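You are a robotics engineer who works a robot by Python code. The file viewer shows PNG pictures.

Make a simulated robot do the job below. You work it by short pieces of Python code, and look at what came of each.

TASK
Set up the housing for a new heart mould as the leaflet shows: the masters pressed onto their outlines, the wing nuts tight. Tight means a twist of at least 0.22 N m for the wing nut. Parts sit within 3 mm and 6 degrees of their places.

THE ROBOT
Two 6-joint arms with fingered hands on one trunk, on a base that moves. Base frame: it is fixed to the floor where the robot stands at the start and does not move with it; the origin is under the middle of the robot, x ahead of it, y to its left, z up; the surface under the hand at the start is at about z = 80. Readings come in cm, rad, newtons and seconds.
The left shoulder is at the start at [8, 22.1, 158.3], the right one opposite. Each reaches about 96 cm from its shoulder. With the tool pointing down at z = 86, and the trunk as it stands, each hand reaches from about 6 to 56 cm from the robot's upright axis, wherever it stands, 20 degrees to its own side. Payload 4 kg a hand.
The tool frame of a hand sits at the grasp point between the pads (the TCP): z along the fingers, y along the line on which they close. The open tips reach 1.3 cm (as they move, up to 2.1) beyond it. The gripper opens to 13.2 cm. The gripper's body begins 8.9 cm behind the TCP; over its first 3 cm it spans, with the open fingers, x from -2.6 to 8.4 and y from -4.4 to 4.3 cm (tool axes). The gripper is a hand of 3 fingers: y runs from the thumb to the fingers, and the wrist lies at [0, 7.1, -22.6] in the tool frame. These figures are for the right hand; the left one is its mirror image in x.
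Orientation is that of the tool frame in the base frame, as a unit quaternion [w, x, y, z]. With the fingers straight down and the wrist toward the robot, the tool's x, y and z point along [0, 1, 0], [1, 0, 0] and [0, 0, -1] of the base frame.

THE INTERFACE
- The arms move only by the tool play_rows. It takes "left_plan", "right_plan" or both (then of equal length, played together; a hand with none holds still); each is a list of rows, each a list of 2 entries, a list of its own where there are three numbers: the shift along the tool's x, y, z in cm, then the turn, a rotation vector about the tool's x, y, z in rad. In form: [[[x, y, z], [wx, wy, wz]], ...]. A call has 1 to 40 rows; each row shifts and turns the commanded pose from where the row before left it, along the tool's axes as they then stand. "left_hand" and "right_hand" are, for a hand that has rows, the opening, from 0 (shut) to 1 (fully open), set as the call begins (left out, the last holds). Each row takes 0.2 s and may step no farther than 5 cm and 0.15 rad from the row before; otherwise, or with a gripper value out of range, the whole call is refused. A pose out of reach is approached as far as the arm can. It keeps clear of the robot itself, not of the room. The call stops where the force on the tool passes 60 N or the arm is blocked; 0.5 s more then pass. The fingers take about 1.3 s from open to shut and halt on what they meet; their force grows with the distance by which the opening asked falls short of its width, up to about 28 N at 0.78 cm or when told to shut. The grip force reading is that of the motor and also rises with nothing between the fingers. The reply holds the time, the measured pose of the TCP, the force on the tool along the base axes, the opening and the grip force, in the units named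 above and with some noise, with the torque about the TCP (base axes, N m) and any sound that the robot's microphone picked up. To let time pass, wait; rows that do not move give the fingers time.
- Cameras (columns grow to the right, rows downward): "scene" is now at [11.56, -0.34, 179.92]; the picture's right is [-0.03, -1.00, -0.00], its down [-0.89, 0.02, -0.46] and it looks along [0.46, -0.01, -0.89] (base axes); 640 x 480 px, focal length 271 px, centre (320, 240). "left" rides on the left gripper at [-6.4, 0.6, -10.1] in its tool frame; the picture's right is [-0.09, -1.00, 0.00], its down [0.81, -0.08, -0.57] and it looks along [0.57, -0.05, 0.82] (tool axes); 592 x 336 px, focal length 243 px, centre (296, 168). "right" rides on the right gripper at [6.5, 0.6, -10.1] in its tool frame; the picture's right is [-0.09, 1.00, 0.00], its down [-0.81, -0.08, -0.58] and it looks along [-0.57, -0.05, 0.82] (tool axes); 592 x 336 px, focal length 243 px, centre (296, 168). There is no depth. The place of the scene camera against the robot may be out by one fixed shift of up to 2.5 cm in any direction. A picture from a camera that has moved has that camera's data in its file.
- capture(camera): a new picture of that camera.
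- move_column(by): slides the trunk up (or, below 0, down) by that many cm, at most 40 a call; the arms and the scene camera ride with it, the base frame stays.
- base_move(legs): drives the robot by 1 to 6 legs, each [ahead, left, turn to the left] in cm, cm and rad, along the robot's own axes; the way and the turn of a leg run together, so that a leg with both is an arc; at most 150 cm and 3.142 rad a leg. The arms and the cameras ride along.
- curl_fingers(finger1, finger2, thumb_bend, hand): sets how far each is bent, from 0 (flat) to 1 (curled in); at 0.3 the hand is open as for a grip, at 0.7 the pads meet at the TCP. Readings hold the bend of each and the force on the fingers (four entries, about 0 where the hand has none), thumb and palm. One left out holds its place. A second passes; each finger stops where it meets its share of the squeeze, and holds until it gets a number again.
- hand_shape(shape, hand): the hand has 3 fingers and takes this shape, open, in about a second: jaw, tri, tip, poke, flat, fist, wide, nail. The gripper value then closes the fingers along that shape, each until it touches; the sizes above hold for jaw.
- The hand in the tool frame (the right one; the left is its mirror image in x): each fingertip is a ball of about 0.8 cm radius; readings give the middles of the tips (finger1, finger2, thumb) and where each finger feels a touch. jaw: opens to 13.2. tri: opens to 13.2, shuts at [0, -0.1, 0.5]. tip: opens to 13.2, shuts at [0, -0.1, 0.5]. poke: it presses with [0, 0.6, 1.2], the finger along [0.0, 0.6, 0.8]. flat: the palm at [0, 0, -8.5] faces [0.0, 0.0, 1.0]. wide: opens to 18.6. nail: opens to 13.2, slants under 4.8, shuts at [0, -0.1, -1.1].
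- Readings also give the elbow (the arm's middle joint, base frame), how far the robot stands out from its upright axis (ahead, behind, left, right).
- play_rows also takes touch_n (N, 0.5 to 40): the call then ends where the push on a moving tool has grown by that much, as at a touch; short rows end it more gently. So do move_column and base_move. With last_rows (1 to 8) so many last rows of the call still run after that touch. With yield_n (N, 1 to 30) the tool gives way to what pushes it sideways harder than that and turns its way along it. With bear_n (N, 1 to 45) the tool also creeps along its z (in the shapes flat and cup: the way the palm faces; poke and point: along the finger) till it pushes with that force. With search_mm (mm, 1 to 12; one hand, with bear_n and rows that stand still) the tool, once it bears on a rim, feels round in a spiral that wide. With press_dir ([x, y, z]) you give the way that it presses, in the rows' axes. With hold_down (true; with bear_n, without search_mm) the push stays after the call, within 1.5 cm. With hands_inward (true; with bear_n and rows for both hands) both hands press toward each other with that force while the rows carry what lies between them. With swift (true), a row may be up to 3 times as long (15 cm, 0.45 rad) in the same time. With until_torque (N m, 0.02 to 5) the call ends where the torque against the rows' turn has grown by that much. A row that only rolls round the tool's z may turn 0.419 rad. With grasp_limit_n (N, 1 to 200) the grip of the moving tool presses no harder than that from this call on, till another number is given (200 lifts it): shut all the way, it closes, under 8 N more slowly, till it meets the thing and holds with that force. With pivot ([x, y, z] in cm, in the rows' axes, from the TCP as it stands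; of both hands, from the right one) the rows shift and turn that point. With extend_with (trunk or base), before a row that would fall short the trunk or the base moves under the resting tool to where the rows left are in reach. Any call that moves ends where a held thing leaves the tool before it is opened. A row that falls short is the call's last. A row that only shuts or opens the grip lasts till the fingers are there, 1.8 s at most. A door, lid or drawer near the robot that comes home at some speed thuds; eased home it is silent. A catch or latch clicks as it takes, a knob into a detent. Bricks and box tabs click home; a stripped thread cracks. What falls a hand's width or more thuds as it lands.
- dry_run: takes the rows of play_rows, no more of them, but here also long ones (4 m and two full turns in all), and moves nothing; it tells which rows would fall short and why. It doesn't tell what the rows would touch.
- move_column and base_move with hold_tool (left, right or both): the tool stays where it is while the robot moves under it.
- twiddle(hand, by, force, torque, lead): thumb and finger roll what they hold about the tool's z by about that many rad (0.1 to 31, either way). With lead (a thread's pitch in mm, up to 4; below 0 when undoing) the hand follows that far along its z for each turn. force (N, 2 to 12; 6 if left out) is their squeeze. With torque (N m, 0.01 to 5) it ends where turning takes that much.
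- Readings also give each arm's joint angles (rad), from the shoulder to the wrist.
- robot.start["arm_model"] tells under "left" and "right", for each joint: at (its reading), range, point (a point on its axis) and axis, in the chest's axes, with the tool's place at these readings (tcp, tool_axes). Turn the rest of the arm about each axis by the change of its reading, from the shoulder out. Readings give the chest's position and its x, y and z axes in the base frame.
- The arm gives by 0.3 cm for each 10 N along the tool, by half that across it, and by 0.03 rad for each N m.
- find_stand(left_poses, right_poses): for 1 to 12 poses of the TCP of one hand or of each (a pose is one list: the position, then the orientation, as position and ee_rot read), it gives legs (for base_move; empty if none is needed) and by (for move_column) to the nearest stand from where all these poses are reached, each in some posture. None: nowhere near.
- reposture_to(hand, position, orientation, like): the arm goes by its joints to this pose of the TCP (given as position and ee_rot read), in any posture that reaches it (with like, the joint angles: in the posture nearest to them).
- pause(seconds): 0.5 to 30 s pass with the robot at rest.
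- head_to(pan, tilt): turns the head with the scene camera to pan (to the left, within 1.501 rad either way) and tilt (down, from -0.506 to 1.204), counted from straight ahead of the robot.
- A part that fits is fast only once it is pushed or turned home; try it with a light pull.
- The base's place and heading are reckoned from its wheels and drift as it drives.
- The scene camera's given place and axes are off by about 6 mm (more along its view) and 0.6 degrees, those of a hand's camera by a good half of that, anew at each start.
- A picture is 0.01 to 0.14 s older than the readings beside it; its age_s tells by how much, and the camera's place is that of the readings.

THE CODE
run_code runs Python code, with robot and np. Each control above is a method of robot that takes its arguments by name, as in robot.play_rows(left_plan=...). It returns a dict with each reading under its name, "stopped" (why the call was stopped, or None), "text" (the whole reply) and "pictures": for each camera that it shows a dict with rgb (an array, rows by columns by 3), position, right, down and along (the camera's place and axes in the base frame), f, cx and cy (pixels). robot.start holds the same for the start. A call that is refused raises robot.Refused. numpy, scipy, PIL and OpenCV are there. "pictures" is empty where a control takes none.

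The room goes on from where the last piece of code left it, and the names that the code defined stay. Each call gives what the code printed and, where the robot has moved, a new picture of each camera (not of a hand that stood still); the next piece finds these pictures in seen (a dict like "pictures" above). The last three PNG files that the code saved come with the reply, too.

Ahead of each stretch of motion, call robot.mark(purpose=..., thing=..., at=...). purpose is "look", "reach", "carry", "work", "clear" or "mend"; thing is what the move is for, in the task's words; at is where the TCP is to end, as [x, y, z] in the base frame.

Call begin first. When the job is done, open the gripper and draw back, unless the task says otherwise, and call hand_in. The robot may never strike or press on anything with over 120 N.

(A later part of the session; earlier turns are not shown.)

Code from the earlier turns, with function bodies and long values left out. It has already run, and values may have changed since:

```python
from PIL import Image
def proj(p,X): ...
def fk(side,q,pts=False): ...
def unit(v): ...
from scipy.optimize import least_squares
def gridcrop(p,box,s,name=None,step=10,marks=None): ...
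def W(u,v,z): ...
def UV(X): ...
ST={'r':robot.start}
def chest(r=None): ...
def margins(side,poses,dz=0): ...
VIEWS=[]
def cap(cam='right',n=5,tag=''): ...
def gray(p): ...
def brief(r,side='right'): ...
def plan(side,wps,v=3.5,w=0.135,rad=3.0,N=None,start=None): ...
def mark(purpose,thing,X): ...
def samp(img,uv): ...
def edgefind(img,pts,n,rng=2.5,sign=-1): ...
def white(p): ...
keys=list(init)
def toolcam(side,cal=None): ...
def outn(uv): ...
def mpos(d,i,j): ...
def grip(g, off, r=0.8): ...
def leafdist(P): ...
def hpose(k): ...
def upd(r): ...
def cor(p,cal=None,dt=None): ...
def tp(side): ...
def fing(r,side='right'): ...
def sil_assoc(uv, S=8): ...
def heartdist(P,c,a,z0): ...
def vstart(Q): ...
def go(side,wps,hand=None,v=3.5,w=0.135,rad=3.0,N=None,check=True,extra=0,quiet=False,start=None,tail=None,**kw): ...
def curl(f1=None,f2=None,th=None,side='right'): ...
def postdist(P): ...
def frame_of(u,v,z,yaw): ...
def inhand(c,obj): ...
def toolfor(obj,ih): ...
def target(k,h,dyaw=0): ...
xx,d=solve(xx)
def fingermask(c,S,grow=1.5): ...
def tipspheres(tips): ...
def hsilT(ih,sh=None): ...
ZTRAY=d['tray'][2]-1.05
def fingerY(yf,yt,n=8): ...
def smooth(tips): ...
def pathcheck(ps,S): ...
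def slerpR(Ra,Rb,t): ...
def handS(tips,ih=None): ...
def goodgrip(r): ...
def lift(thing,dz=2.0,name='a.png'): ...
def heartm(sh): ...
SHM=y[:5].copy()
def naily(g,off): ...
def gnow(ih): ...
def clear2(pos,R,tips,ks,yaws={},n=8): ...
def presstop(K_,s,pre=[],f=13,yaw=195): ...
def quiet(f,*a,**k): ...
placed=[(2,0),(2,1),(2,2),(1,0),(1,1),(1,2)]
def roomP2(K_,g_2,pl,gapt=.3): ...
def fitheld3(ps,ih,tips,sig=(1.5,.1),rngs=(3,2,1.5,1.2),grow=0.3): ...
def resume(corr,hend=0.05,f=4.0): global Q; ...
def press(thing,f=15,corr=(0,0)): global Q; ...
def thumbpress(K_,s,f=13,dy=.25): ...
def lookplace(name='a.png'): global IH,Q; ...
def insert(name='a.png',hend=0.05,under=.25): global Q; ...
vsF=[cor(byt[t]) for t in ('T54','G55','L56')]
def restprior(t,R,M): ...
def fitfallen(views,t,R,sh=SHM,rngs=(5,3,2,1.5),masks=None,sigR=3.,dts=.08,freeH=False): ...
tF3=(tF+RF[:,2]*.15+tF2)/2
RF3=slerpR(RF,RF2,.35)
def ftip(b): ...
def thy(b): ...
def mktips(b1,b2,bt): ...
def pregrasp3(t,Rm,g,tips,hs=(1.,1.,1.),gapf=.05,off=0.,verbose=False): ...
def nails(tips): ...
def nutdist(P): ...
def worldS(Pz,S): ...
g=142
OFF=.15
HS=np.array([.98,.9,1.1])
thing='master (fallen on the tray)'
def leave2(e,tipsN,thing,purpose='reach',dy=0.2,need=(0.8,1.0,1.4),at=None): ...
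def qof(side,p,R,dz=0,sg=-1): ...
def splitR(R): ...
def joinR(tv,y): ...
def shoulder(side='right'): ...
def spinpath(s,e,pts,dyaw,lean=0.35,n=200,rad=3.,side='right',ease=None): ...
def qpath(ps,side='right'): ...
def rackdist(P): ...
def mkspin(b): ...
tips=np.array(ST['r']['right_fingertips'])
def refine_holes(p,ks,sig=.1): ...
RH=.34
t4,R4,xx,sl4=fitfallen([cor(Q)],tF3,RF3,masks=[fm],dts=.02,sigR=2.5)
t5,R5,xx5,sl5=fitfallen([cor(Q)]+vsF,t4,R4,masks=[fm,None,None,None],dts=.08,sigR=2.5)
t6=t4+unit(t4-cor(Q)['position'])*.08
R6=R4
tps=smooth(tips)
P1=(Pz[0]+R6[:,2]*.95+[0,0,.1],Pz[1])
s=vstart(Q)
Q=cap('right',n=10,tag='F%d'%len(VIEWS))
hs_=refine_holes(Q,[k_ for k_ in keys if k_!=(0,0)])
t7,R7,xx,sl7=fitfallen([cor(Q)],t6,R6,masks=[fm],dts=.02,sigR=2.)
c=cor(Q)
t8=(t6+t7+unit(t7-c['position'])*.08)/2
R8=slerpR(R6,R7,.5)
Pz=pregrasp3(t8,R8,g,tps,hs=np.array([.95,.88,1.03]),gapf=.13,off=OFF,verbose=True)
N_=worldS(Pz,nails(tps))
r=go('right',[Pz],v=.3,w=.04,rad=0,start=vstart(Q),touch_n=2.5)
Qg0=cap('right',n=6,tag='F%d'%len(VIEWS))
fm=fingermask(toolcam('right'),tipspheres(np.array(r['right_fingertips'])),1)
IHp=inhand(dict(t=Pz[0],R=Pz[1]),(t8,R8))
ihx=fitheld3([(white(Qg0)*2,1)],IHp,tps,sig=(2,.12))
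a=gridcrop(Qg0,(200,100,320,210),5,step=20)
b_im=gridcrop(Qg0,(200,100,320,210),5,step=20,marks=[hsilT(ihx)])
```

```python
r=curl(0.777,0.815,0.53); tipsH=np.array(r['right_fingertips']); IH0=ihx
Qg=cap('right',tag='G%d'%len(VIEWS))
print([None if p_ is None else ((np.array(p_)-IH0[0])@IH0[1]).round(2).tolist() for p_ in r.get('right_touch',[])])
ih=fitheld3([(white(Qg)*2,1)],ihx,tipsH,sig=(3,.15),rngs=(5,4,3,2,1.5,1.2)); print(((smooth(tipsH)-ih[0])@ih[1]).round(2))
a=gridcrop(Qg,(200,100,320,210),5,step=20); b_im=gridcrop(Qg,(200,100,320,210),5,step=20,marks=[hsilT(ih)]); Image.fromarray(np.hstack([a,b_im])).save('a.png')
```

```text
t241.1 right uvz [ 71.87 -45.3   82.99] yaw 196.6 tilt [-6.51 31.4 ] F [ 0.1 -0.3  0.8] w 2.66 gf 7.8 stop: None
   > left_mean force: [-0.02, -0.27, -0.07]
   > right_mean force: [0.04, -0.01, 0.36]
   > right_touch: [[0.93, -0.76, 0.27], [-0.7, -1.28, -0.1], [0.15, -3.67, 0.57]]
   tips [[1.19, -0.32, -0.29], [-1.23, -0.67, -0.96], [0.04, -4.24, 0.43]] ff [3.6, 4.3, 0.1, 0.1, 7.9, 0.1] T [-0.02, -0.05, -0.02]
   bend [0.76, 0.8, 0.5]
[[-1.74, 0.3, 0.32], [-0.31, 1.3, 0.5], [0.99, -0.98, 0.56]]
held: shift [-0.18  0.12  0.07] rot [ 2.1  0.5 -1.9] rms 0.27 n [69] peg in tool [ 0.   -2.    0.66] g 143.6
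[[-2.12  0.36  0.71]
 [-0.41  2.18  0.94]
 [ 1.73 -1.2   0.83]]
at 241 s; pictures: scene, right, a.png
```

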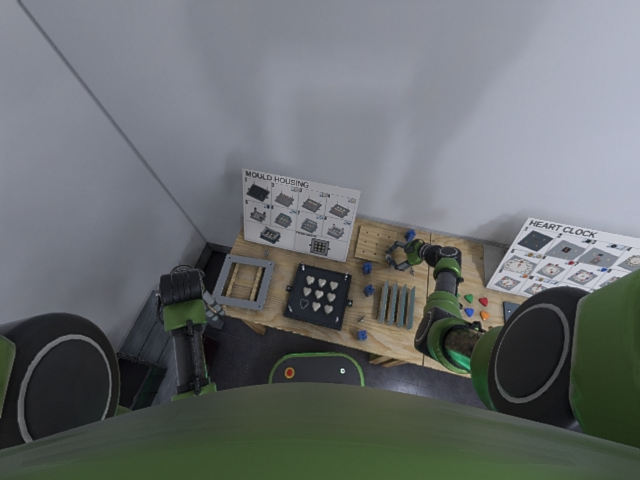

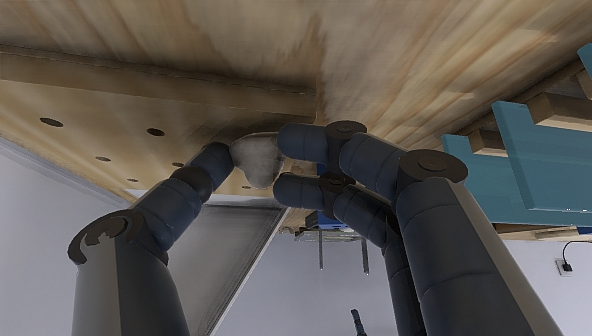

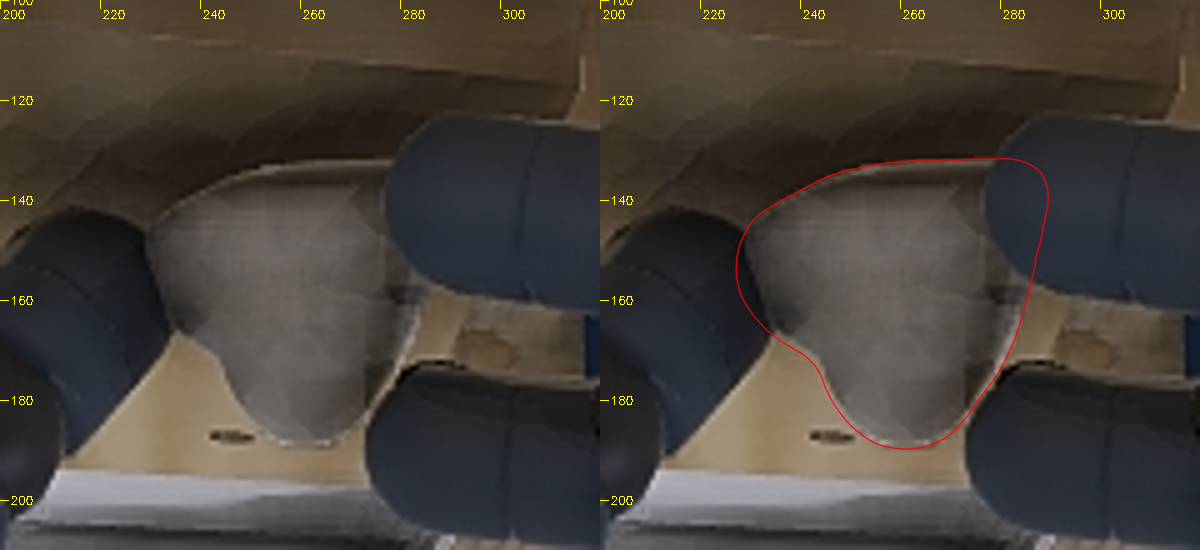

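```python
IH=ih
def traytarget(k_,al,h,ih=None): m=mpos(d,*k_); return toolfor(frame_of(m[0],m[1],ZTRAY+h,np.radians(al)),IH if ih is None else ih)
for g2 in (212,216,220,224):
    off2=-.05; a,b=naily(g2,off2); dy2=(a-b)/2/14.5; tp2=mktips(.779-dy2,.779+dy2,.467); hp=hpose((0,2))
    Pl=pregrasp3(*frame_of(hp[0],hp[1],d['plate'][2],hp[2]),g2,tp2,hs=np.array([.95,.95,.95]),gapf=.1,off=off2,verbose=True)
    print('  FL',g2,round(a,2),round(b,2),clear2(*Pl,tp2,placed),qof('right',*Pl)[0].round(2),qof('right',Pl[0]+[0,0,3],Pl[1])[0].round(2))
g2=218; a,b=naily(g2,off2); dy2=(a-b)/2/14.5; tp2=mktips(.779-dy2,.779+dy2,.467)
for k_ in ((0,0),(0,1),(1,0)):
    for al in (45,50,55,60):
        Ps=traytarget(k_,al,0); m=mpos(d,*k_); Pg=pregrasp3(*frame_of(m[0],m[1],ZTRAY,np.radians(al)),g2,tp2,hs=np.array([.95,.95,.95]),gapf=.1,off=off2)
        print(k_,al,'seat',qof('right',*Ps)[0].round(2),round(float(qof('right',Ps[0]+[0,0,3],Ps[1])[1]),2),'regrip',qof('right',*Pg)[0].round(2),'leaf %.1f post %.1f'%(leafdist(worldS(Ps,handS(tp2))),postdist(worldS(Ps,handS(tp2)))))
```

```text
lean 11.2 roll -16.8 gaps f1 0.13 f2 0.07 th 0.18 x [ 1.32 -1.15 -0.17]
  FL 212 0.86 1.46 {'f(0, 1)': 0.37, 't(1, 2)': 0.64, 'stud': 3.0} [-0.75 -0.29  0.    1.44 -0.59 -0.27 -2.09] [-0.75 -0.33  0.    1.57 -0.45 -0.34 -2.24]
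lean 11.3 roll -14.8 gaps f1 0.15 f2 0.05 th 0.15 x [ 1.3  -1.15 -0.15]
  FL 216 0.88 1.41 {'f(0, 1)': 0.18, 't(1, 2)': 0.8, 'stud': 3.1} [-0.74 -0.29  0.    1.44 -0.43 -0.26 -2.32] [-0.74 -0.33  0.    1.57 -0.32 -0.34 -2.43]
lean 11.4 roll -12.7 gaps f1 0.15 f2 0.05 th 0.13 x [ 1.29 -1.15 -0.13]
  FL 220 0.9 1.35 {'f(0, 1)': 0.01, 'stud': 3.3} [-0.73 -0.29  0.    1.45 -0.28 -0.25 -2.54] [-0.73 -0.32  0.    1.57 -0.21 -0.34 -2.62]
lean 11.5 roll -10.3 gaps f1 0.15 f2 0.05 th 0.13 x [ 1.27 -1.16 -0.11]
  FL 224 0.93 1.29 {'f(0, 1)': -0.14, 'stud': 3.4} [-0.73 -0.28  0.    1.45 -0.16 -0.26 -2.73] [-0.72 -0.32  0.    1.57 -0.12 -0.35 -2.77]
(0, 0) 45 seat [ 0.   -0.05  0.    1.19 -0.97 -0.33 -2.26] 0.53 regrip [nan nan nan nan nan nan nan] leaf 10.8 post 2.7
(0, 0) 50 seat [ 0.04 -0.06  0.    1.21 -0.77 -0.24 -2.52] 0.26 regrip [nan nan nan nan nan nan nan] leaf 11.0 post 3.2
(0, 0) 55 seat [ 0.09 -0.07  0.    1.22 -0.35 -0.18 -3.  ] -0.13 regrip [nan nan nan nan nan nan nan] leaf 11.3 post 3.7
(0, 0) 60 seat [ 0.13 -0.08  0.    1.22  0.27 -0.18  2.59] 0.31 regrip [nan nan nan nan nan nan nan] leaf 11.6 post 4.3
(0, 1) 45 seat [-0.13 -0.01  0.    1.15 -1.08 -0.43 -2.08] 0.73 regrip [nan nan nan nan nan nan nan] leaf 6.5 post -1.1
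(0, 1) 50 seat [-0.09 -0.03  0.    1.17 -0.98 -0.34 -2.24] 0.55 regrip [nan nan nan nan nan nan nan] leaf 6.8 post -0.9
(0, 1) 55 seat [-0.06 -0.04  0.    1.18 -0.8  -0.25 -2.49] 0.29 regrip [nan nan nan nan nan nan nan] leaf 7.1 post -0.3
(0, 1) 60 seat [-0.01 -0.05  0.    1.2  -0.41 -0.18 -2.94] -0.08 regrip [nan nan nan nan nan nan nan] leaf 7.4 post 0.2
(1, 0) 45 seat [ 0.04  0.08  0.    1.05 -0.98 -0.3  -2.26] 0.49 regrip [nan nan nan nan nan nan nan] leaf 10.0 post 4.6
(1, 0) 50 seat [ 0.07  0.06  0.    1.06 -0.75 -0.21 -2.56] 0.2 regrip [nan nan nan nan nan nan nan] leaf 10.3 post 5.0
(1, 0) 55 seat [ 0.11  0.05  0.    1.08 -0.27 -0.16 -3.1 ] -0.08 regrip [nan nan nan nan nan nan nan] leaf 10.6 post 5.5
(1, 0) 60 seat [ 0.15  0.05  0.    1.08  0.38 -0.17  2.48] 0.38 regrip [nan nan nan nan nan nan nan] leaf 10.9 post 6.0
at 241 s; pictures: none, as the robot has not moved
```

```python
g2=211; off2=-.1; a,b=naily(g2,off2); dy2=(a-b)/2/14.5; tp2=mktips(.779-dy2,.779+dy2,.467); hp=hpose((0,2)); print(a,b,grip(g2,off2)[0])
for hs in ((.95,.95,.95),(1.05,.85,.95)):
    Pl=pregrasp3(*frame_of(hp[0],hp[1],d['plate'][2],hp[2]),g2,tp2,hs=np.array(hs),gapf=.08,off=off2,verbose=True)
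    print('  FL',clear2(*Pl,tp2,placed),qof('right',*Pl,sg=1)[0].round(2),qof('right',Pl[0]+[0,0,3],Pl[1],sg=1)[0].round(2))
for k_ in ((0,0),(1,0),(1,1),(2,0)):
    for al in (-45,-35,-25):
        Ps=traytarget(k_,al,0); m=mpos(d,*k_); Pg=pregrasp3(*frame_of(m[0],m[1],ZTRAY,np.radians(al)),g2,tp2,hs=np.array([1.0,.9,.95]),gapf=.1,off=off2)
        print(k_,al,'seat',qof('right',*Ps,sg=1)[0].round(2),'regrip',qof('right',*Pg,sg=1)[0].round(2),'leaf %.1f post %.1f'%(leafdist(worldS(Ps,handS(tp2))),postdist(worldS(Ps,handS(tp2)))),'| %.1f %.1f'%(leafdist(worldS(Pg,handS(tp2))),postdist(worldS(Pg,handS(tp2)))))
```

```text
0.8282320657866175 1.4705713904170032 [(np.float64(1.4613154106845703), np.float64(-31.871877322125503), array([0.77758275, 0.78193064])), (np.float64(2.203989871884528), np.float64(20.349947978025412), array([-0.9217975 ,  1.45392096])), (np.float64(-2.2791340470002677), np.float64(-16.512296237139672), array([-0.22737689, -1.51212704]))]
lean 11.2 roll -17.9 gaps f1 0.12 f2 0.04 th 0.23 x [ 1.33 -1.15 -0.18]
  FL {'f(0, 1)': 0.36, 't(1, 2)': 0.55, 'stud': 3.0} [-0.75 -0.29  0.    1.44  2.55  0.26  1.07] [-0.75 -0.33  0.    1.56  2.7   0.33  0.91]
lean 11.4 roll -13.3 gaps f1 0.14 f2 0.02 th 0.23 x [ 1.31 -1.17 -0.14]
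  FL {'f(0, 1)': 0.47, 't(1, 2)': 0.53, 'stud': 2.9} [-0.82 -0.28  0.    1.44  2.36  0.37  1.23] [-0.82 -0.32  0.    1.57  2.5   0.43  1.08]
(0, 0) -45 seat [nan nan nan nan nan nan nan] regrip [ 0.18 -0.07  0.    1.24  2.82  0.26  0.7 ] leaf -0.1 post 3.7 | 12.6 2.8
(0, 0) -35 seat [nan nan nan nan nan nan nan] regrip [ 0.26 -0.06  0.    1.23 -2.66  0.28 -0.22] leaf 1.7 post 2.6 | 13.2 3.8
(0, 0) -25 seat [nan nan nan nan nan nan nan] regrip [ 0.33 -0.03  0.    1.2  -2.26  0.42 -0.75] leaf 3.4 post 1.7 | 13.6 4.8
(1, 0) -45 seat [nan nan nan nan nan nan nan] regrip [0.19 0.05 0.   1.1  2.84 0.24 0.68] leaf -3.3 post 5.5 | 12.5 4.8
(1, 0) -35 seat [nan nan nan nan nan nan nan] regrip [ 0.26  0.07  0.    1.08 -2.63  0.26 -0.26] leaf -1.7 post 5.4 | 13.1 5.6
(1, 0) -25 seat [nan nan nan nan nan nan nan] regrip [ 0.32  0.1   0.    1.04 -2.23  0.4  -0.78] leaf 0.0 post 5.4 | 13.5 6.1
(1, 1) -45 seat [nan nan nan nan nan nan nan] regrip [0.06 0.07 0.   1.08 2.5  0.29 1.08] leaf -3.3 post 8.3 | 8.0 2.9
(1, 1) -35 seat [nan nan nan nan nan nan nan] regrip [ 0.13  0.08  0.    1.07 -3.02  0.22  0.19] leaf -3.3 post 7.7 | 8.6 2.8
(1, 1) -25 seat [nan nan nan nan nan nan nan] regrip [ 0.2   0.1   0.    1.04 -2.37  0.32 -0.58] leaf -2.3 post 7.1 | 9.0 3.2
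(2, 0) -45 seat [nan nan nan nan nan nan nan] regrip [0.2  0.2  0.   0.91 2.82 0.2  0.7 ] leaf -3.3 post 3.1 | 12.4 3.8
(2, 0) -35 seat [nan nan nan nan nan nan nan] regrip [ 0.26  0.22  0.    0.89 -2.53  0.22 -0.37] leaf -3.3 post 3.1 | 13.0 4.2
(2, 0) -25 seat [nan nan nan nan nan nan nan] regrip [ 0.32  0.26  0.    0.83 -2.12  0.37 -0.9 ] leaf -3.3 post 3.2 | 13.4 4.7
at 241 s; pictures: none, as the robot has not moved
```

```python
for dz in (0,-2,-4,-6):
    for al in (58,62):
        k_=(0,0); Ps=traytarget(k_,al,0); m=mpos(d,*k_); Pg=pregrasp3(*frame_of(m[0],m[1],ZTRAY,np.radians(al)),g2,tp2,hs=np.array([1.0,.9,.95]),gapf=.1,off=off2)
        print(dz,al,'seat',qof('right',*Ps,dz=dz)[0].round(2),qof('right',Ps[0]+[0,0,3],Ps[1],dz=dz)[0][4:].round(2),'regrip',qof('right',*Pg,dz=dz)[0].round(2),'FL',qof('right',*Pl,dz=dz,sg=1)[0].round(2))
print(postdist(worldS(Pg,handS(tp2))),nutdist(worldS(Pg,handS(tp2))),chest()[0])
```

```text
0 58 seat [ 0.11 -0.08  0.    1.22  0.02 -0.17  2.87] [ 0.01 -0.27  2.88] regrip [nan nan nan nan nan nan nan] FL [-0.82 -0.28  0.    1.44  2.36  0.37  1.23]
0 62 seat [ 0.15 -0.08  0.    1.22  0.49 -0.19  2.35] [ 0.33 -0.28  2.52] regrip [nan nan nan nan nan nan nan] FL [-0.82 -0.28  0.    1.44  2.36  0.37  1.23]
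-2 58 seat [ 0.11 -0.11  0.    1.32  0.01 -0.24  2.88] [ 0.01 -0.33  2.88] regrip [nan nan nan nan nan nan nan] FL [-0.82 -0.31  0.    1.53  2.46  0.41  1.13]
-2 62 seat [ 0.15 -0.11  0.    1.32  0.37 -0.25  2.48] [ 0.27 -0.34  2.58] regrip [nan nan nan nan nan nan nan] FL [-0.82 -0.31  0.    1.53  2.46  0.41  1.13]
-4 58 seat [ 0.11 -0.13  0.    1.41  0.01 -0.3   2.88] [ 0.01 -0.39  2.88] regrip [nan nan nan nan nan nan nan] FL [-0.82 -0.33  0.    1.61  2.53  0.46  1.04]
-4 62 seat [ 0.15 -0.13  0.    1.41  0.3  -0.31  2.55] [ 0.23 -0.4   2.62] regrip [nan nan nan nan nan nan nan] FL [-0.82 -0.33  0.    1.61  2.53  0.46  1.04]
-6 58 seat [ 0.11 -0.15  0.    1.49  0.01 -0.36  2.88] [ 0.01 -0.45  2.88] regrip [ 0.43  0.55  0.    0.56  0.84 -1.58  1.32] FL [-0.82 -0.35  0.    1.69  2.59  0.5   0.98]
-6 62 seat [ 0.15 -0.15  0.    1.49  0.25 -0.37  2.6 ] [ 0.2  -0.46  2.65] regrip [ 0.42  0.62  0.    0.44  0.81 -1.58  1.24] FL [-0.82 -0.35  0.    1.69  2.59  0.5   0.98]
4.295721355855056 3.525097211363412 [ 23.13 -26.02 156.34]
at 241 s; pictures: none, as the robot has not moved
```

```python
kS=(0,0); AL=60
s=tp('right'); T3=traytarget(kS,AL,3.0); wps=[(s[0]+[0,0,1.6],s[1]),((s[0]+T3[0])/2+[0,0,1.6],slerpR(s[1],T3[1],.5)),T3]
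s0,ps,rows=plan('right',wps,v=.8,w=.1,rad=.8,start=s); q,mg=qpath(ps); print(q[:,4:].round(2).tolist())
S_=handS(smooth(tipsH),IH); print([round(float((worldS(p_,S_)[:,2]-S_[:,3]).min()-ZTRAY),1) for p_ in ps],pathcheck(ps,S_))
assert mg.min()>.1
mark('mend',thing,traytarget(kS,AL,0)[0])
r=go('right',wps,v=.8,w=.1,rad=.8,start=s); fing(r); print(r['right_joint angles'])
if not r['stopped']:
    r=upd(robot.move_column(by=-7,hold_tool='right')); brief(r); fing(r); print(r['right_joint angles'],r['chest position'])
    Ql=cap('right',n=8,tag='L%d'%len(VIEWS)); hs_=refine_holes(Ql,keys); tipsH=np.array(r['right_fingertips'])
    ih=fitheld3([(white(Ql)*2,1)],IH,tipsH,sig=(3,.15),rngs=(4,3,2,1.5,1.2)); print(((smooth(tipsH)-ih[0])@ih[1]).round(2))
    gridcrop(Ql,(200,70,340,210),5,'a.png',step=20,marks=hs_+[hsilT(ih)])
```

```text
[[1.09, -0.94, 2.2], [1.06, -0.95, 2.23], [1.01, -0.91, 2.26], [0.95, -0.85, 2.28], [0.89, -0.78, 2.29], [0.82, -0.7, 2.31], [0.75, -0.62, 2.32], [0.67, -0.54, 2.35], [0.56, -0.45, 2.41], [0.41, -0.36, 2.5], [0.26, -0.3, 2.62], [0.18, -0.27, 2.69]]
[0.6, 1.3, 1.9, 2.2, 2.3, 2.4, 2.4, 2.4, 2.3, 2.1, 2.0, 2.0] [13.22087196  5.04230962 12.06289791]
t244.0 right uvz [ 72.67 -44.36  84.76] yaw 203.8 tilt [18.3  -5.24] F [ 0.5 -0.6 -1.1] w 2.68 gf 7.9 stop: None
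   > right_touch: [[0.81, -0.77, 0.3], [-0.76, -1.23, -0.25], [0.18, -3.56, 0.5]]
   tips [[1.22, -0.32, -0.41], [-1.2, -0.8, -0.89], [0.04, -4.24, 0.43]] ff [3.8, 4.4, 0.0, 0.0, 7.4, 0.0] T [0.0, 0.0, 0.01]
[0.129, -0.136, 0.0, 1.384, 0.187, -0.269, 2.677]
t245.6 right uvz [ 72.58 -44.46  84.73] yaw 203.8 tilt [17.82 -5.34] F [-0.4 -1.3  0.9] w 2.68 gf 7.3 stop: None
   > right_touch: [[0.8, -0.8, 0.32], [-0.69, -1.36, -0.16], [0.11, -3.61, 0.42]]
   tips [[1.22, -0.32, -0.41], [-1.2, -0.8, -0.89], [0.04, -4.24, 0.43]] ff [3.8, 4.2, 0.0, 0.0, 7.2, 0.1] T [-0.01, 0.01, 0.01]
[0.129, -0.195, 0.0, 1.651, 0.106, -0.485, 2.763] [22.96, -26.03, 149.47]
holes 4 dt [ 0.05 -0.01 -0.04 -0.83] rms 0.22
held: shift [ 0.05  0.   -0.15] rot [ 2.7  0.7 -0. ] rms 0.17 n [73] peg in tool [-0.06 -2.    0.81] g 144.2
[[-2.2   0.44  0.93]
 [-0.37  2.13  0.96]
 [ 1.66 -1.15  1.06]]
at 246 s; pictures: scene, right, left, a.png
```

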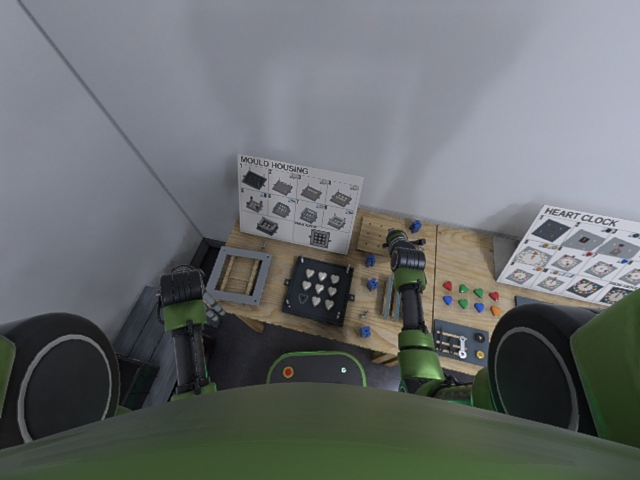

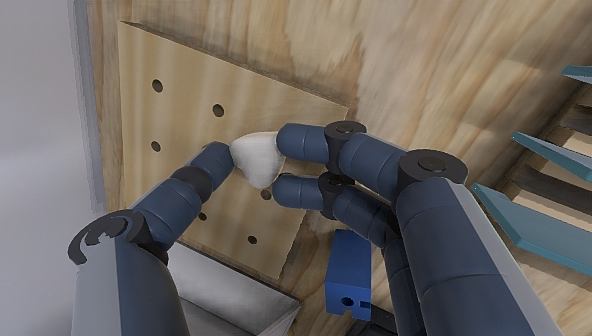

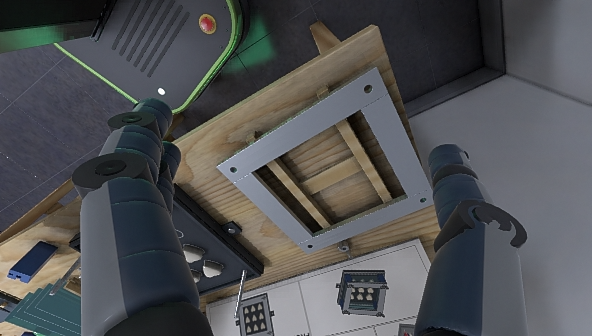

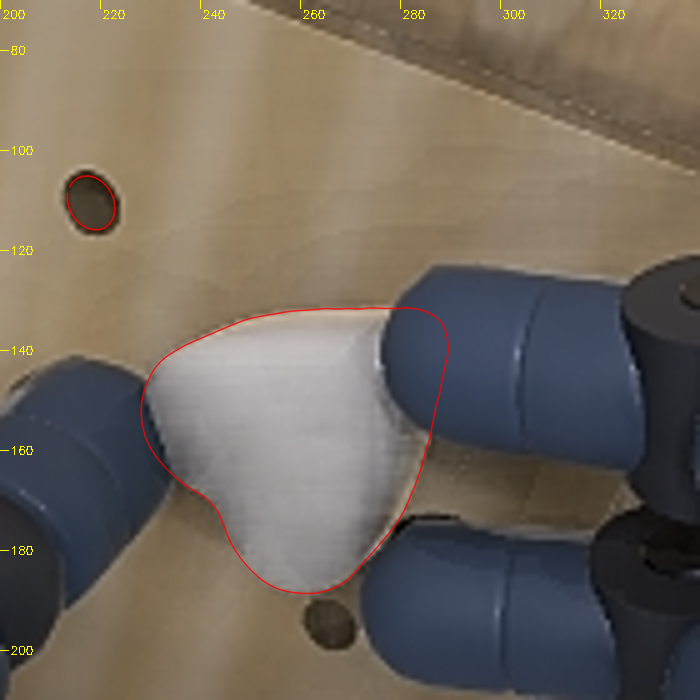

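```python
IH=(IH[0]*.35+ih[0]*.65,slerpR(IH[1],ih[1],.6)); s=vstart(Ql); m=mpos(d,*kS); hS=W(m[0],m[1],ZTRAY)
print(UV(s[0]+s[1]@IH[0]-hS).round(2))
AL=61; T1,T2=traytarget(kS,AL,1.9),traytarget(kS,AL,1.3); print(qof('right',*T2)[0].round(2))
o=s[0]+s[1]@IH[0]-hS; o[2]=0; o*=.25
r=go('right',[(T1[0]+o,T1[1]),(T2[0]+o,T2[1])],v=.6,w=.04,rad=0,start=s,tail=([0,0,-1.25],.16),touch_n=3.0); fing(r)
Q=cap('right',n=8,tag='S%d'%len(VIEWS)); hs_=refine_holes(Q,[k_ for k_ in keys if k_ not in (kS,(0,1))]); s=vstart(Q); print(UV(s[0]+s[1]@IH[0]-hS).round(2))
gridcrop(Q,(160,90,340,230),5,'a.png',step=20,marks=hs_+[hsilT(IH)])
```

```text
[-0.03  0.01  2.92]
[ 0.13 -0.18  0.    1.57  0.16 -0.39  2.7 ]
t248.9 right uvz [ 72.7  -44.44  82.  ] yaw 204.8 tilt [19.72 -5.57] F [-0.6 -0.3  0.9] w 2.69 gf 7.4 stop: stopped in row 12 (right hand): the force on the tool changed by as much as was asked; the commanded pose now lies on the row's line, as far along as the tool got
   > right_touch: [[0.82, -0.77, 0.28], [-0.67, -1.34, -0.12], [0.09, -3.56, 0.59]]
   > stopped in row 12 (right hand): the force on the tool changed by as much as was asked; the commanded pose now lies on the row's line, as far along as the tool got
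   tips [[1.22, -0.32, -0.41], [-1.2, -0.8, -0.89], [0.04, -4.24, 0.43]] ff [3.9, 3.6, 0.0, 0.0, 6.8, 0.0] T [-0.01, -0.04, 0.03]
holes 4 dt [ 0.03 -0.11 -0.05 -0.87] rms 0.24
[ 0.04 -0.05  0.24]
at 249 s; pictures: scene, right, a.png
```

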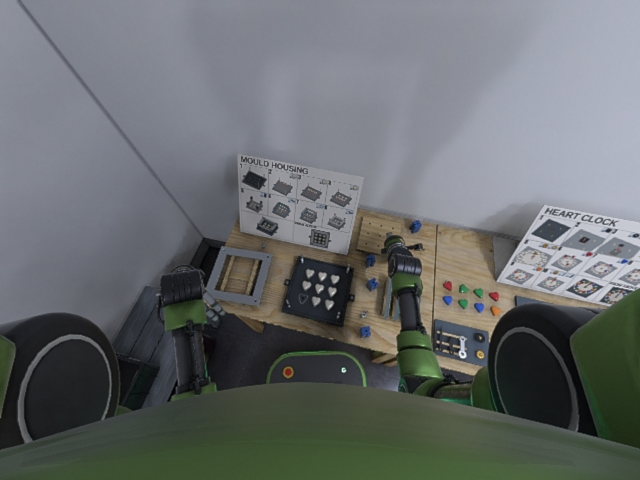

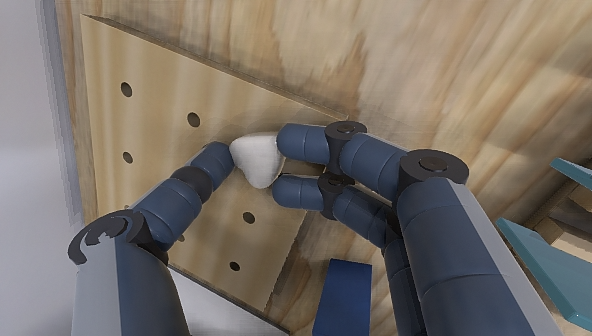

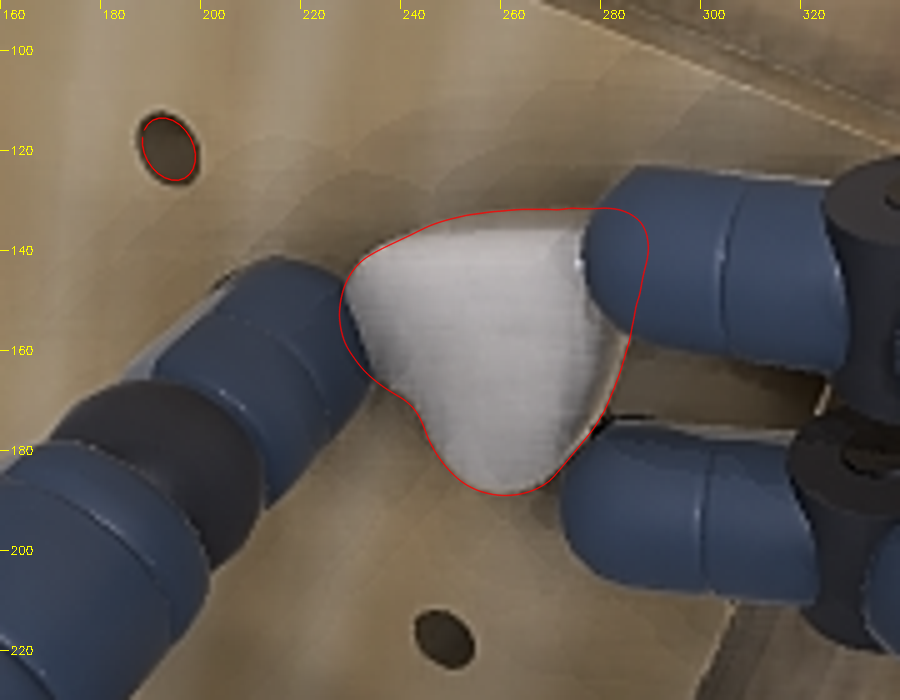

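```python
r=curl(0.766,0.802,0.465)
s=tp('right'); ey=unit(np.r_[s[1][:2,1],0]); mS=np.r_[m[:2],np.radians(AL)]
ZT=ZTRAY+.12
Pg=pregrasp3(*frame_of(m[0],m[1],ZT,np.radians(AL)),g2,tp2,hs=np.array([1.0,.9,.95]),gapf=.1,off=off2,verbose=True); e=(Pg[0]+[0,0,2.3],Pg[1])
wps=[(s[0]+ey*.15+[0,0,.4],s[1]),(s[0]+ey*.15+[0,0,2.4],s[1]),((s[0]+Pg[0])/2+[0,0,2.9],slerpR(s[1],e[1],.5)),e]
s0,ps,rows=plan('right',wps,v=.9,w=.14,rad=[0,.6,.6],start=s); q,mg=qpath(ps); S_=handS(smooth(r['right_fingertips'])); print(len(ps),mg.min(),q[-1].round(2),pathcheck(ps,S_).round(1),[round(float(heartdist(worldS(p_,S_),mS[:2],mS[2],ZT)),2) for p_ in ps])
thing='master (front row, left)'; mark('reach',thing,Pg[0])
r=go('right',wps,v=.9,w=.14,rad=[0,.6,.6],start=s)
if not r['stopped']: r=curl(.779-dy2,.779+dy2,None)
```

```text
t250.1 right uvz [ 72.68 -44.45  81.97] yaw 204.8 tilt [19.67 -5.57] F [ 0.2 -0.1  0.2] w 3.31 gf 0.1 stop: None
   > left_mean force: [-0.02, 0.16, 0.0]
   > right_mean force: [-0.2, -0.18, 0.39]
   tips [[1.15, -0.38, -0.18], [-1.23, -0.71, -0.93], [-0.06, -4.86, 0.46]] ff [0.0, 0.0, 0.1, 0.0, 0.0, 0.0] T [-0.05, 0.0, 0.01]
   bend [0.76, 0.8, 0.46]
lean 11.3 roll -15.6 gaps f1 0.15 f2 0.05 th 0.21 x [ 1.32 -1.16 -0.16]
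14 0.28385709495572087 [ 0.42  0.5   0.    0.76  0.83 -1.7   1.4 ] [12.2  4.5 11.1] [0.02, 0.61, 1.33, 1.54, 1.61, 1.69, 1.74, 1.75, 1.71, 1.63, 1.53, 1.44, 1.39, 1.37]
t253.3 right uvz [ 74.73 -46.12  84.46] yaw 272.2 tilt [-15.8   10.15] F [-1.4  0.8 -0.4] w 3.31 gf 0.1 stop: None
t254.7 right uvz [ 74.75 -46.13  84.47] yaw 272.2 tilt [-15.79  10.12] F [-0.2  0.4  0.5] w 2.92 gf 0.2 stop: None
   > left_mean force: [-0.07, 0.1, -0.03]
   > right_mean force: [0.24, -0.1, -0.21]
   tips [[1.18, -0.73, -0.83], [-1.21, -0.08, -0.16], [-0.06, -4.86, 0.46]] ff [0.0, 0.1, 0.0, 0.0, 0.1, 0.0] T [-0.04, 0.0, -0.01]
   bend [0.8, 0.75, 0.47]
at 255 s; pictures: scene, right
```

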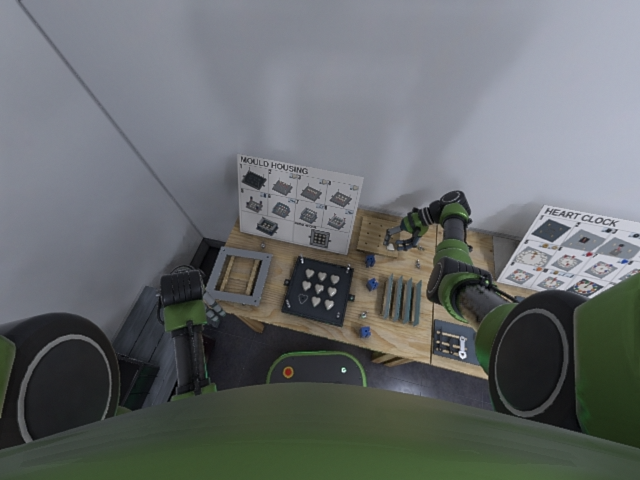

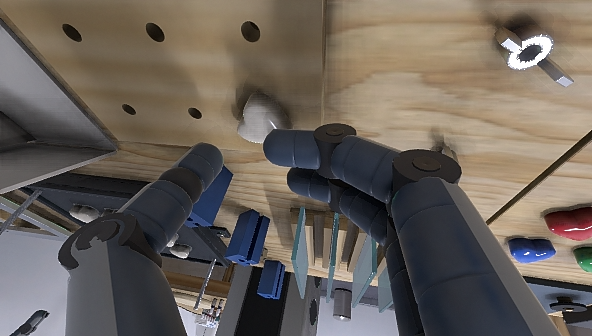

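```python
r=ST['r']; tips=np.array(r['right_fingertips']); Q=cap('right',n=10,tag='T%d'%len(VIEWS)); hs_=refine_holes(Q,[k_ for k_ in keys if k_ not in (kS,)])
def fitupright(p,m,z,fm,rngs=(4,3,2,1.5)):
    c=cor(p); M=heartm(SHM); x=np.r_[m,z]; img=white(p)*2
    for rng in rngs:
        t,R=frame_of(x[0],x[1],x[3],x[2]); uv=proj(c,t+M@R.T); k_,n,_=sil_assoc(uv); pts=uv.reshape(-1,2)[k_]
        tt_,gs=edgefind(img,pts,n,rng); e_=pts+n*tt_[:,None]; w=np.clip((gs-8)/20,0,1)*((samp(fm,e_)+samp(fm,e_-n))<.2)
        def f(y):
            t,R=frame_of(y[0],y[1],y[3],y[2]); return np.r_[((proj(c,t+M.reshape(-1,3)[k_]@R.T)-e_)*n).sum(1)*w*.6,(y[:2]-m[:2])/.08*.3,(y[3]-z)/.08*.3]
        o=least_squares(f,x,loss='soft_l1',f_scale=.3); x=o.x
    t,R=frame_of(x[0],x[1],x[3],x[2]); print('master off',(x[:2]-m[:2]).round(2),'z %.2f turn %.1f'%(x[3],np.degrees(x[2])),'rms %.2f n %d'%(np.sqrt((o.fun[:-3]**2).sum()/((w*.6)**2).sum()),(w>0).sum()))
    return x,sil_assoc(proj(c,t+M@R.T))[2]
fm=fingermask(toolcam('right'),tipspheres(tips),1)
xu,sl=fitupright(Q,mS,ZT,fm)
a=gridcrop(Q,(210,75,310,175),6,step=20); b_im=gridcrop(Q,(210,75,310,175),6,step=20,marks=[sl]); Image.fromarray(np.hstack([a,b_im])).save('a.png')
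```

```text
holes 5 dt [ 0.01 -0.11 -0.15 -0.86] rms 0.32
master off [0.07 0.07] z 81.55 turn 64.7 rms 0.44 n 46
at 255 s; pictures: a.png
```

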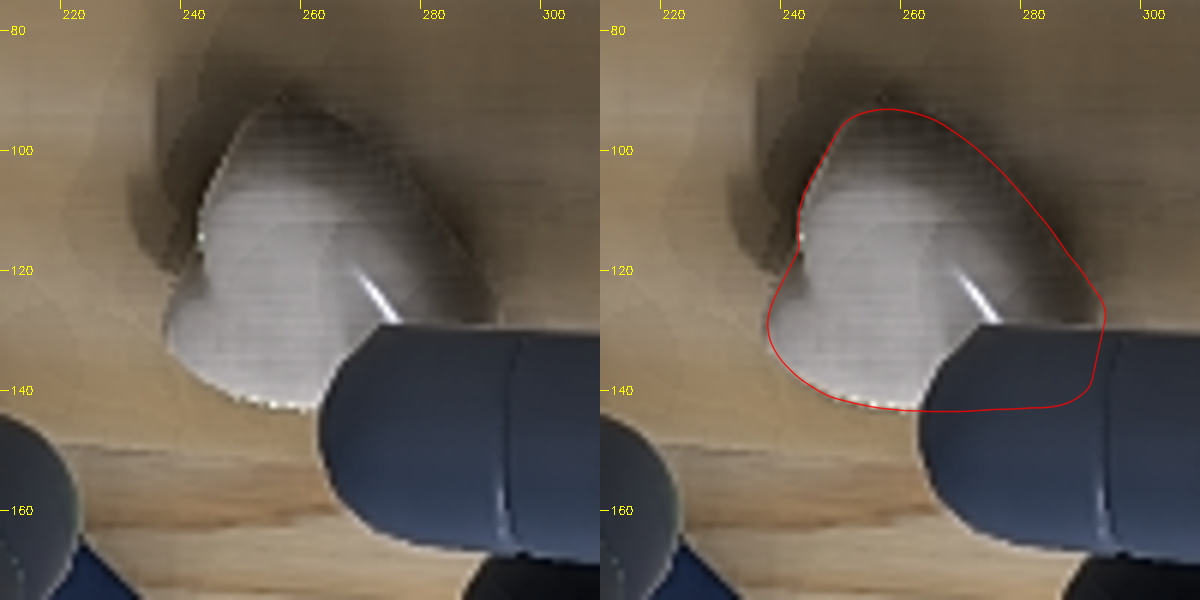

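```python
mk=np.r_[m[:2]+[.05,.05],np.radians(63)]; tps=smooth(tips); tps[2,2]=.43; OBJ=frame_of(mk[0],mk[1],81.6,mk[2])
Pg=pregrasp3(*OBJ,g2,tps,hs=np.array([1.05,.92,.98]),gapf=.1,off=-.08,verbose=True); print(qof('right',*Pg)[0].round(2))
ey=unit(np.r_[Pg[1][:2,1],0])
r=go('right',[(Pg[0]+[0,0,.9]+ey*.1,Pg[1]),Pg],v=.45,w=.04,rad=0,start=vstart(Q),touch_n=3.0); fing(r)
Qg0=cap('right',n=6,tag='G%d'%len(VIEWS)); IHp=inhand(dict(t=Pg[0],R=Pg[1]),OBJ)
ihx=fitheld3([(white(Qg0)*2,1)],IHp,tps,sig=(1,.12)); print(((tps-ihx[0])@ihx[1]).round(2))
a=gridcrop(Qg0,(200,100,320,210),5,step=20); b_im=gridcrop(Qg0,(200,100,320,210),5,step=20,marks=[hsilT(ihx)]); Image.fromarray(np.hstack([a,b_im])).save('a.png')
```

```text
lean 11.3 roll -15.5 gaps f1 0.14 f2 0.06 th 0.32 x [ 1.33 -1.16 -0.17]
[ 0.42  0.58  0.    0.53  0.8  -1.63  1.27]
t256.5 right uvz [ 74.85 -45.79  82.03] yaw 274.0 tilt [-15.86   9.76] F [-0.3 -0.7  0.1] w 2.9 gf 0.3 stop: None
   > right_touch: [[0.73, -1.43, -0.1], -, -]
   tips [[1.18, -0.73, -0.83], [-1.21, -0.08, -0.16], [-0.06, -4.86, 0.46]] ff [0.2, 0.1, 0.0, 0.0, 0.1, 0.1] T [-0.02, 0.02, 0.01]
held: shift [0.03 0.04 0.01] rot [-0.1  0.1  3.5] rms 0.23 n [72] peg in tool [ 0.19 -2.16  0.85] g 207.5
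[[-0.82 -2.03  1.04]
 [-2.53 -0.12  0.91]
 [ 2.24  1.24  0.98]]
at 256 s; pictures: scene, right, a.png
```

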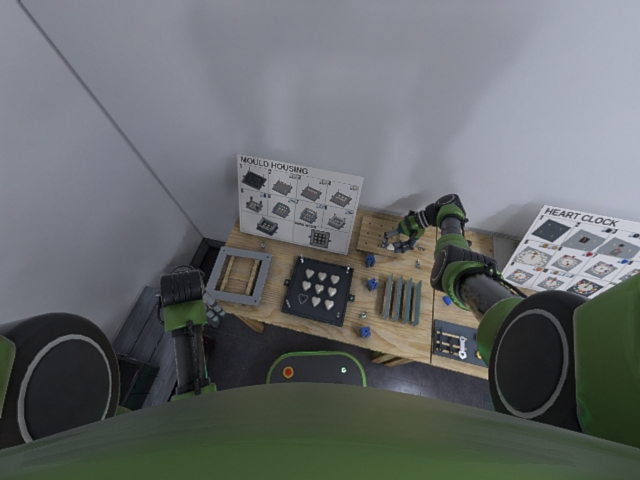

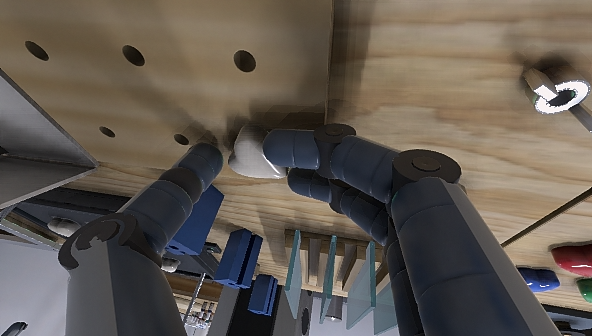

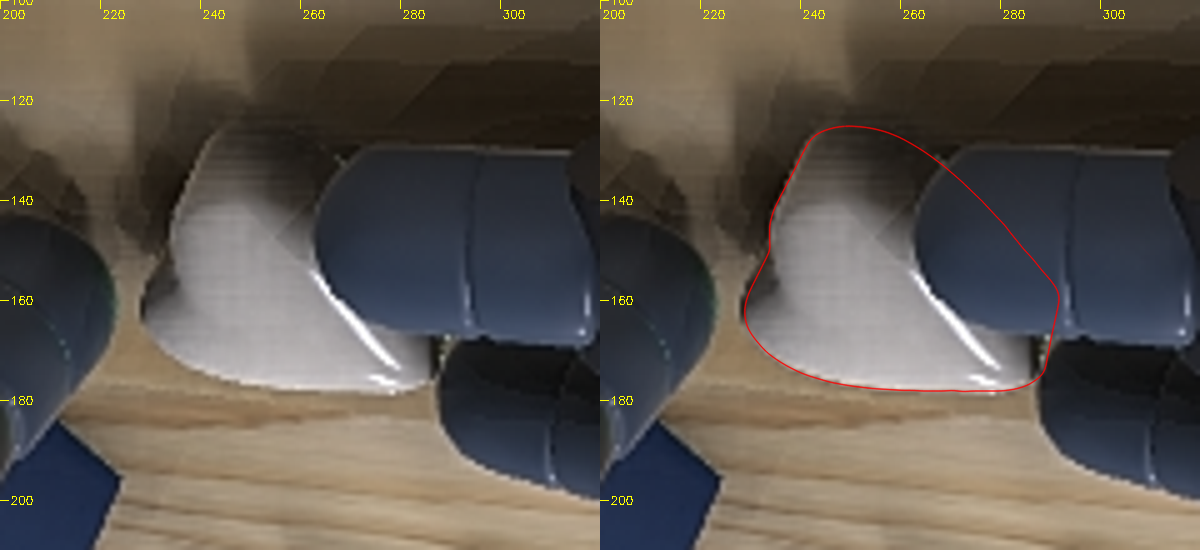

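```python
r=curl(0.812,0.777,0.53); tipsH=np.array(r['right_fingertips']); IH0=ihx
Qg=cap('right',tag='G%d'%len(VIEWS))
print([None if p_ is None else ((np.array(p_)-IH0[0])@IH0[1]).round(2).tolist() for p_ in r.get('right_touch',[])])
if goodgrip(r):
    lift(thing,dz=2.5); Ql=VIEWS[-1]; tipsH=np.array(ST['r']['right_fingertips'])
    ih=fitheld3([(white(Ql)*2,1)],ihx,tipsH,sig=(3,.15),rngs=(5,4,3,2,1.5,1.2)); print(((smooth(tipsH)-ih[0])@ih[1]).round(2))
    a=gridcrop(Qg,(200,100,320,210),5,step=20,marks=[hsilT(ih)]); b_im=gridcrop(Ql,(200,100,320,210),5,step=20,marks=[hsilT(ih)]); Image.fromarray(np.hstack([a,b_im])).save('a.png')
```

```text
t257.4 right uvz [ 74.84 -45.76  82.04] yaw 274.0 tilt [-15.87   9.81] F [0.2 0.5 0.5] w 2.34 gf 7.2 stop: None
   > left_mean force: [-0.02, -0.03, -0.01]
   > right_mean force: [0.0, 0.19, 0.56]
   > right_touch: [[0.69, -1.3, -0.17], [-0.92, -0.8, 0.02], [-0.11, -3.61, 0.38]]
   tips [[1.19, -0.8, -0.9], [-1.18, -0.22, -0.24], [0.04, -4.27, 0.44]] ff [4.6, 3.3, 0.0, 0.0, 7.9, 0.0] T [0.0, 0.0, 0.0]
   bend [0.8, 0.76, 0.5]
[[-0.54, -1.14, 0.66], [-1.76, 0.04, 0.81], [1.1, 0.75, 0.81]]
t259.0 right uvz [ 75.11 -45.79  84.68] yaw 273.9 tilt [-15.92   9.88] F [ 0.4 -0.3 -0.1] w 2.34 gf 8.0 stop: None
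   > right_touch: [[0.71, -1.32, -0.19], [-0.87, -0.76, 0.0], [-0.06, -3.65, 0.42]]
   tips [[1.19, -0.8, -0.9], [-1.2, -0.21, -0.28], [0.04, -4.27, 0.44]] ff [4.3, 4.0, 0.0, 0.1, 7.8, 0.0] T [-0.04, -0.06, 0.01]
held: shift [-0.11  0.12  0.  ] rot [ 0.8  1.5 -3.9] rms 0.21 n [49] peg in tool [ 0.03 -2.12  0.88] g 211.8
[[-0.53 -2.17  1.13]
 [-2.33 -0.36  0.99]
 [ 1.74  0.98  0.93]]
at 259 s; pictures: scene, right, a.png
```

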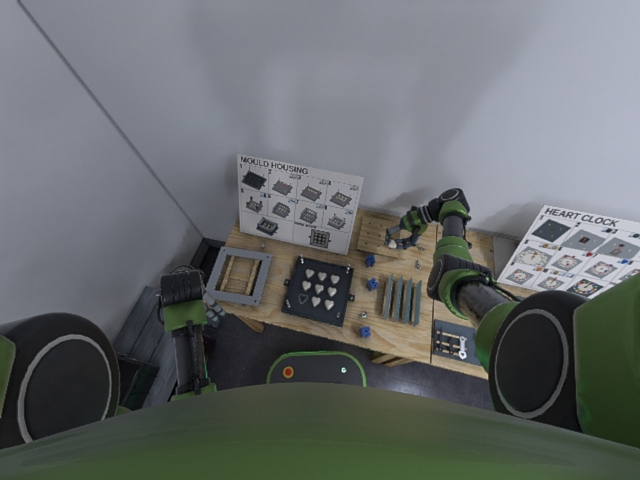

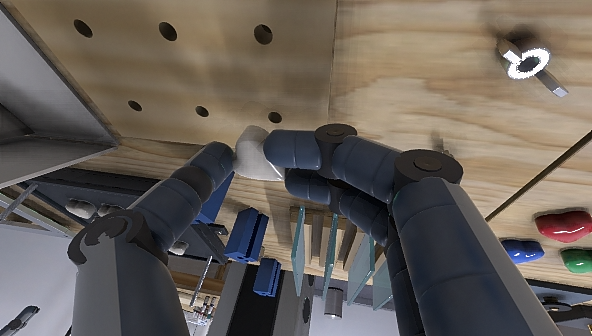

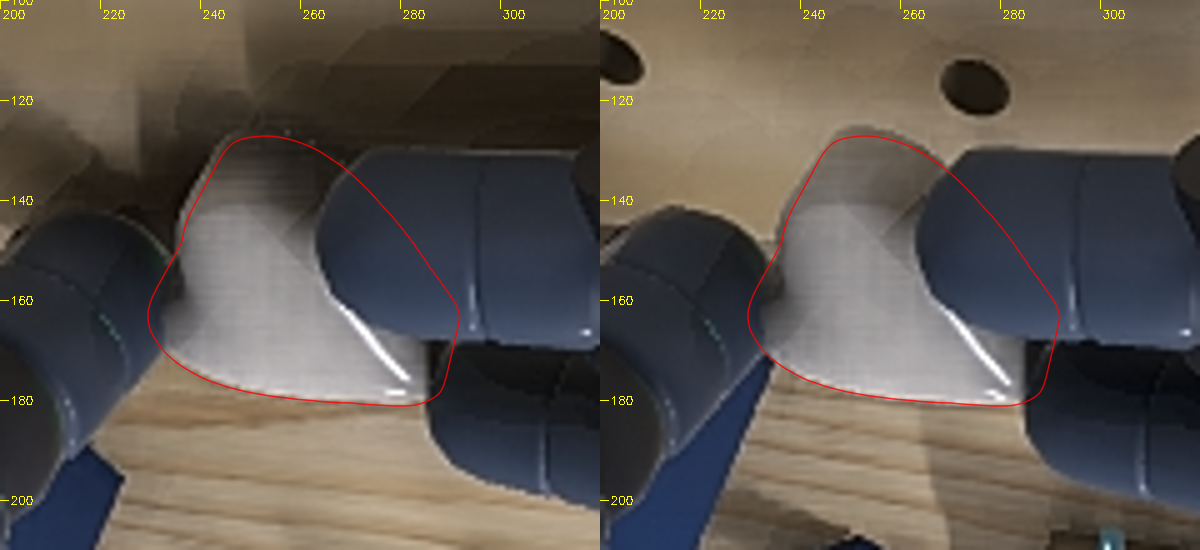

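```python
IH=IH0=ih; K=(0,2); S_=handS(smooth(tipsH),IH)
def jpath(side,q0,q1,n=30,anchor=None):
    c,A=chest(); out=[]
    for t in np.linspace(0,1,n):
        p,R=fk(side,q0*(1-t)+q1*t); U,_,V=np.linalg.svd(A@R); out.append((A@p+c,U@V))
    return out
for h in (0,3): Pt=target(K,h); print(clear2(*Pt,smooth(tipsH),placed),qof('right',*Pt,sg=1)[0].round(2))
s=tp('right')
for h0,h1 in ((0,3),(0,6),(0,9),(3,9),(4,10)):
    q0=qof('right',s[0]+[0,0,h0],s[1])[0]; q1=qof('right',*target(K,h1),sg=1)[0]; ps=jpath('right',q0,q1)
    print(h0,h1,q1.round(2),pathcheck(ps,S_).round(1),'rack %.1f'%min(rackdist(worldS(p_,S_)) for p_ in ps),'low %.1f'%min((worldS(p_,S_)[:,2]-S_[:,3]).min() for p_ in ps))
    print('    ',[UV(p_[0]).round(0).tolist() for p_ in ps[::4]],[int(np.degrees(np.arccos(-p_[1][2,2]))) for p_ in ps[::4]])
```

```text
{'f(0, 1)': 0.29, 't(1, 2)': 0.56, 'stud': 3.1} [-0.8  -0.37  0.    1.72  2.64  0.48  0.92]
{'stud': 3.1} [-0.8  -0.39  0.    1.82  2.71  0.55  0.84]
0 3 [-0.8  -0.39  0.    1.82  2.71  0.55  0.84] [-0.7  6.  -1.9] rack 9.2 low 82.8
     [[75.0, -46.0, 85.0], [79.0, -33.0, 84.0], [79.0, -23.0, 86.0], [77.0, -17.0, 89.0], [74.0, -14.0, 91.0], [68.0, -13.0, 90.0], [60.0, -15.0, 88.0], [49.0, -18.0, 86.0]] [19, 20, 32, 42, 46, 43, 34, 21]
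0 6 [-0.8  -0.41  0.    1.92  2.76  0.63  0.78] [ 0.7  6.  -1.9] rack 9.2 low 82.9
     [[75.0, -46.0, 85.0], [79.0, -33.0, 85.0], [80.0, -23.0, 87.0], [79.0, -17.0, 91.0], [75.0, -14.0, 93.0], [69.0, -14.0, 93.0], [60.0, -15.0, 91.0], [50.0, -18.0, 88.0]] [19, 20, 34, 45, 49, 45, 35, 21]
0 9 [-0.79 -0.42  0.    2.02  2.8   0.71  0.73] [ 3.2  6.1 -1.9] rack 9.2 low 83.0
     [[75.0, -46.0, 85.0], [80.0, -33.0, 85.0], [81.0, -23.0, 89.0], [80.0, -17.0, 93.0], [76.0, -15.0, 95.0], [70.0, -14.0, 95.0], [61.0, -15.0, 93.0], [50.0, -18.0, 91.0]] [19, 21, 36, 47, 51, 47, 36, 21]
3 9 [-0.79 -0.42  0.    2.02  2.8   0.71  0.73] [ 4.   6.7 -1.9] rack 9.4 low 86.1
     [[75.0, -46.0, 88.0], [79.0, -33.0, 88.0], [80.0, -22.0, 92.0], [79.0, -16.0, 96.0], [75.0, -14.0, 99.0], [70.0, -14.0, 98.0], [61.0, -15.0, 95.0], [50.0, -18.0, 92.0]] [19, 23, 38, 50, 54, 50, 38, 22]
4 10 [-0.79 -0.42  0.    2.05  2.81  0.73  0.72] [ 4.7  7.1 -1.6] rack 9.6 low 87.1
     [[75.0, -46.0, 89.0], [79.0, -32.0, 90.0], [81.0, -22.0, 94.0], [79.0, -16.0, 98.0], [75.0, -14.0, 100.0], [70.0, -14.0, 99.0], [61.0, -15.0, 96.0], [50.0, -18.0, 93.0]] [19, 23, 40, 52, 56, 51, 38, 22]
at 259 s; pictures: none, as the robot has not moved
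```

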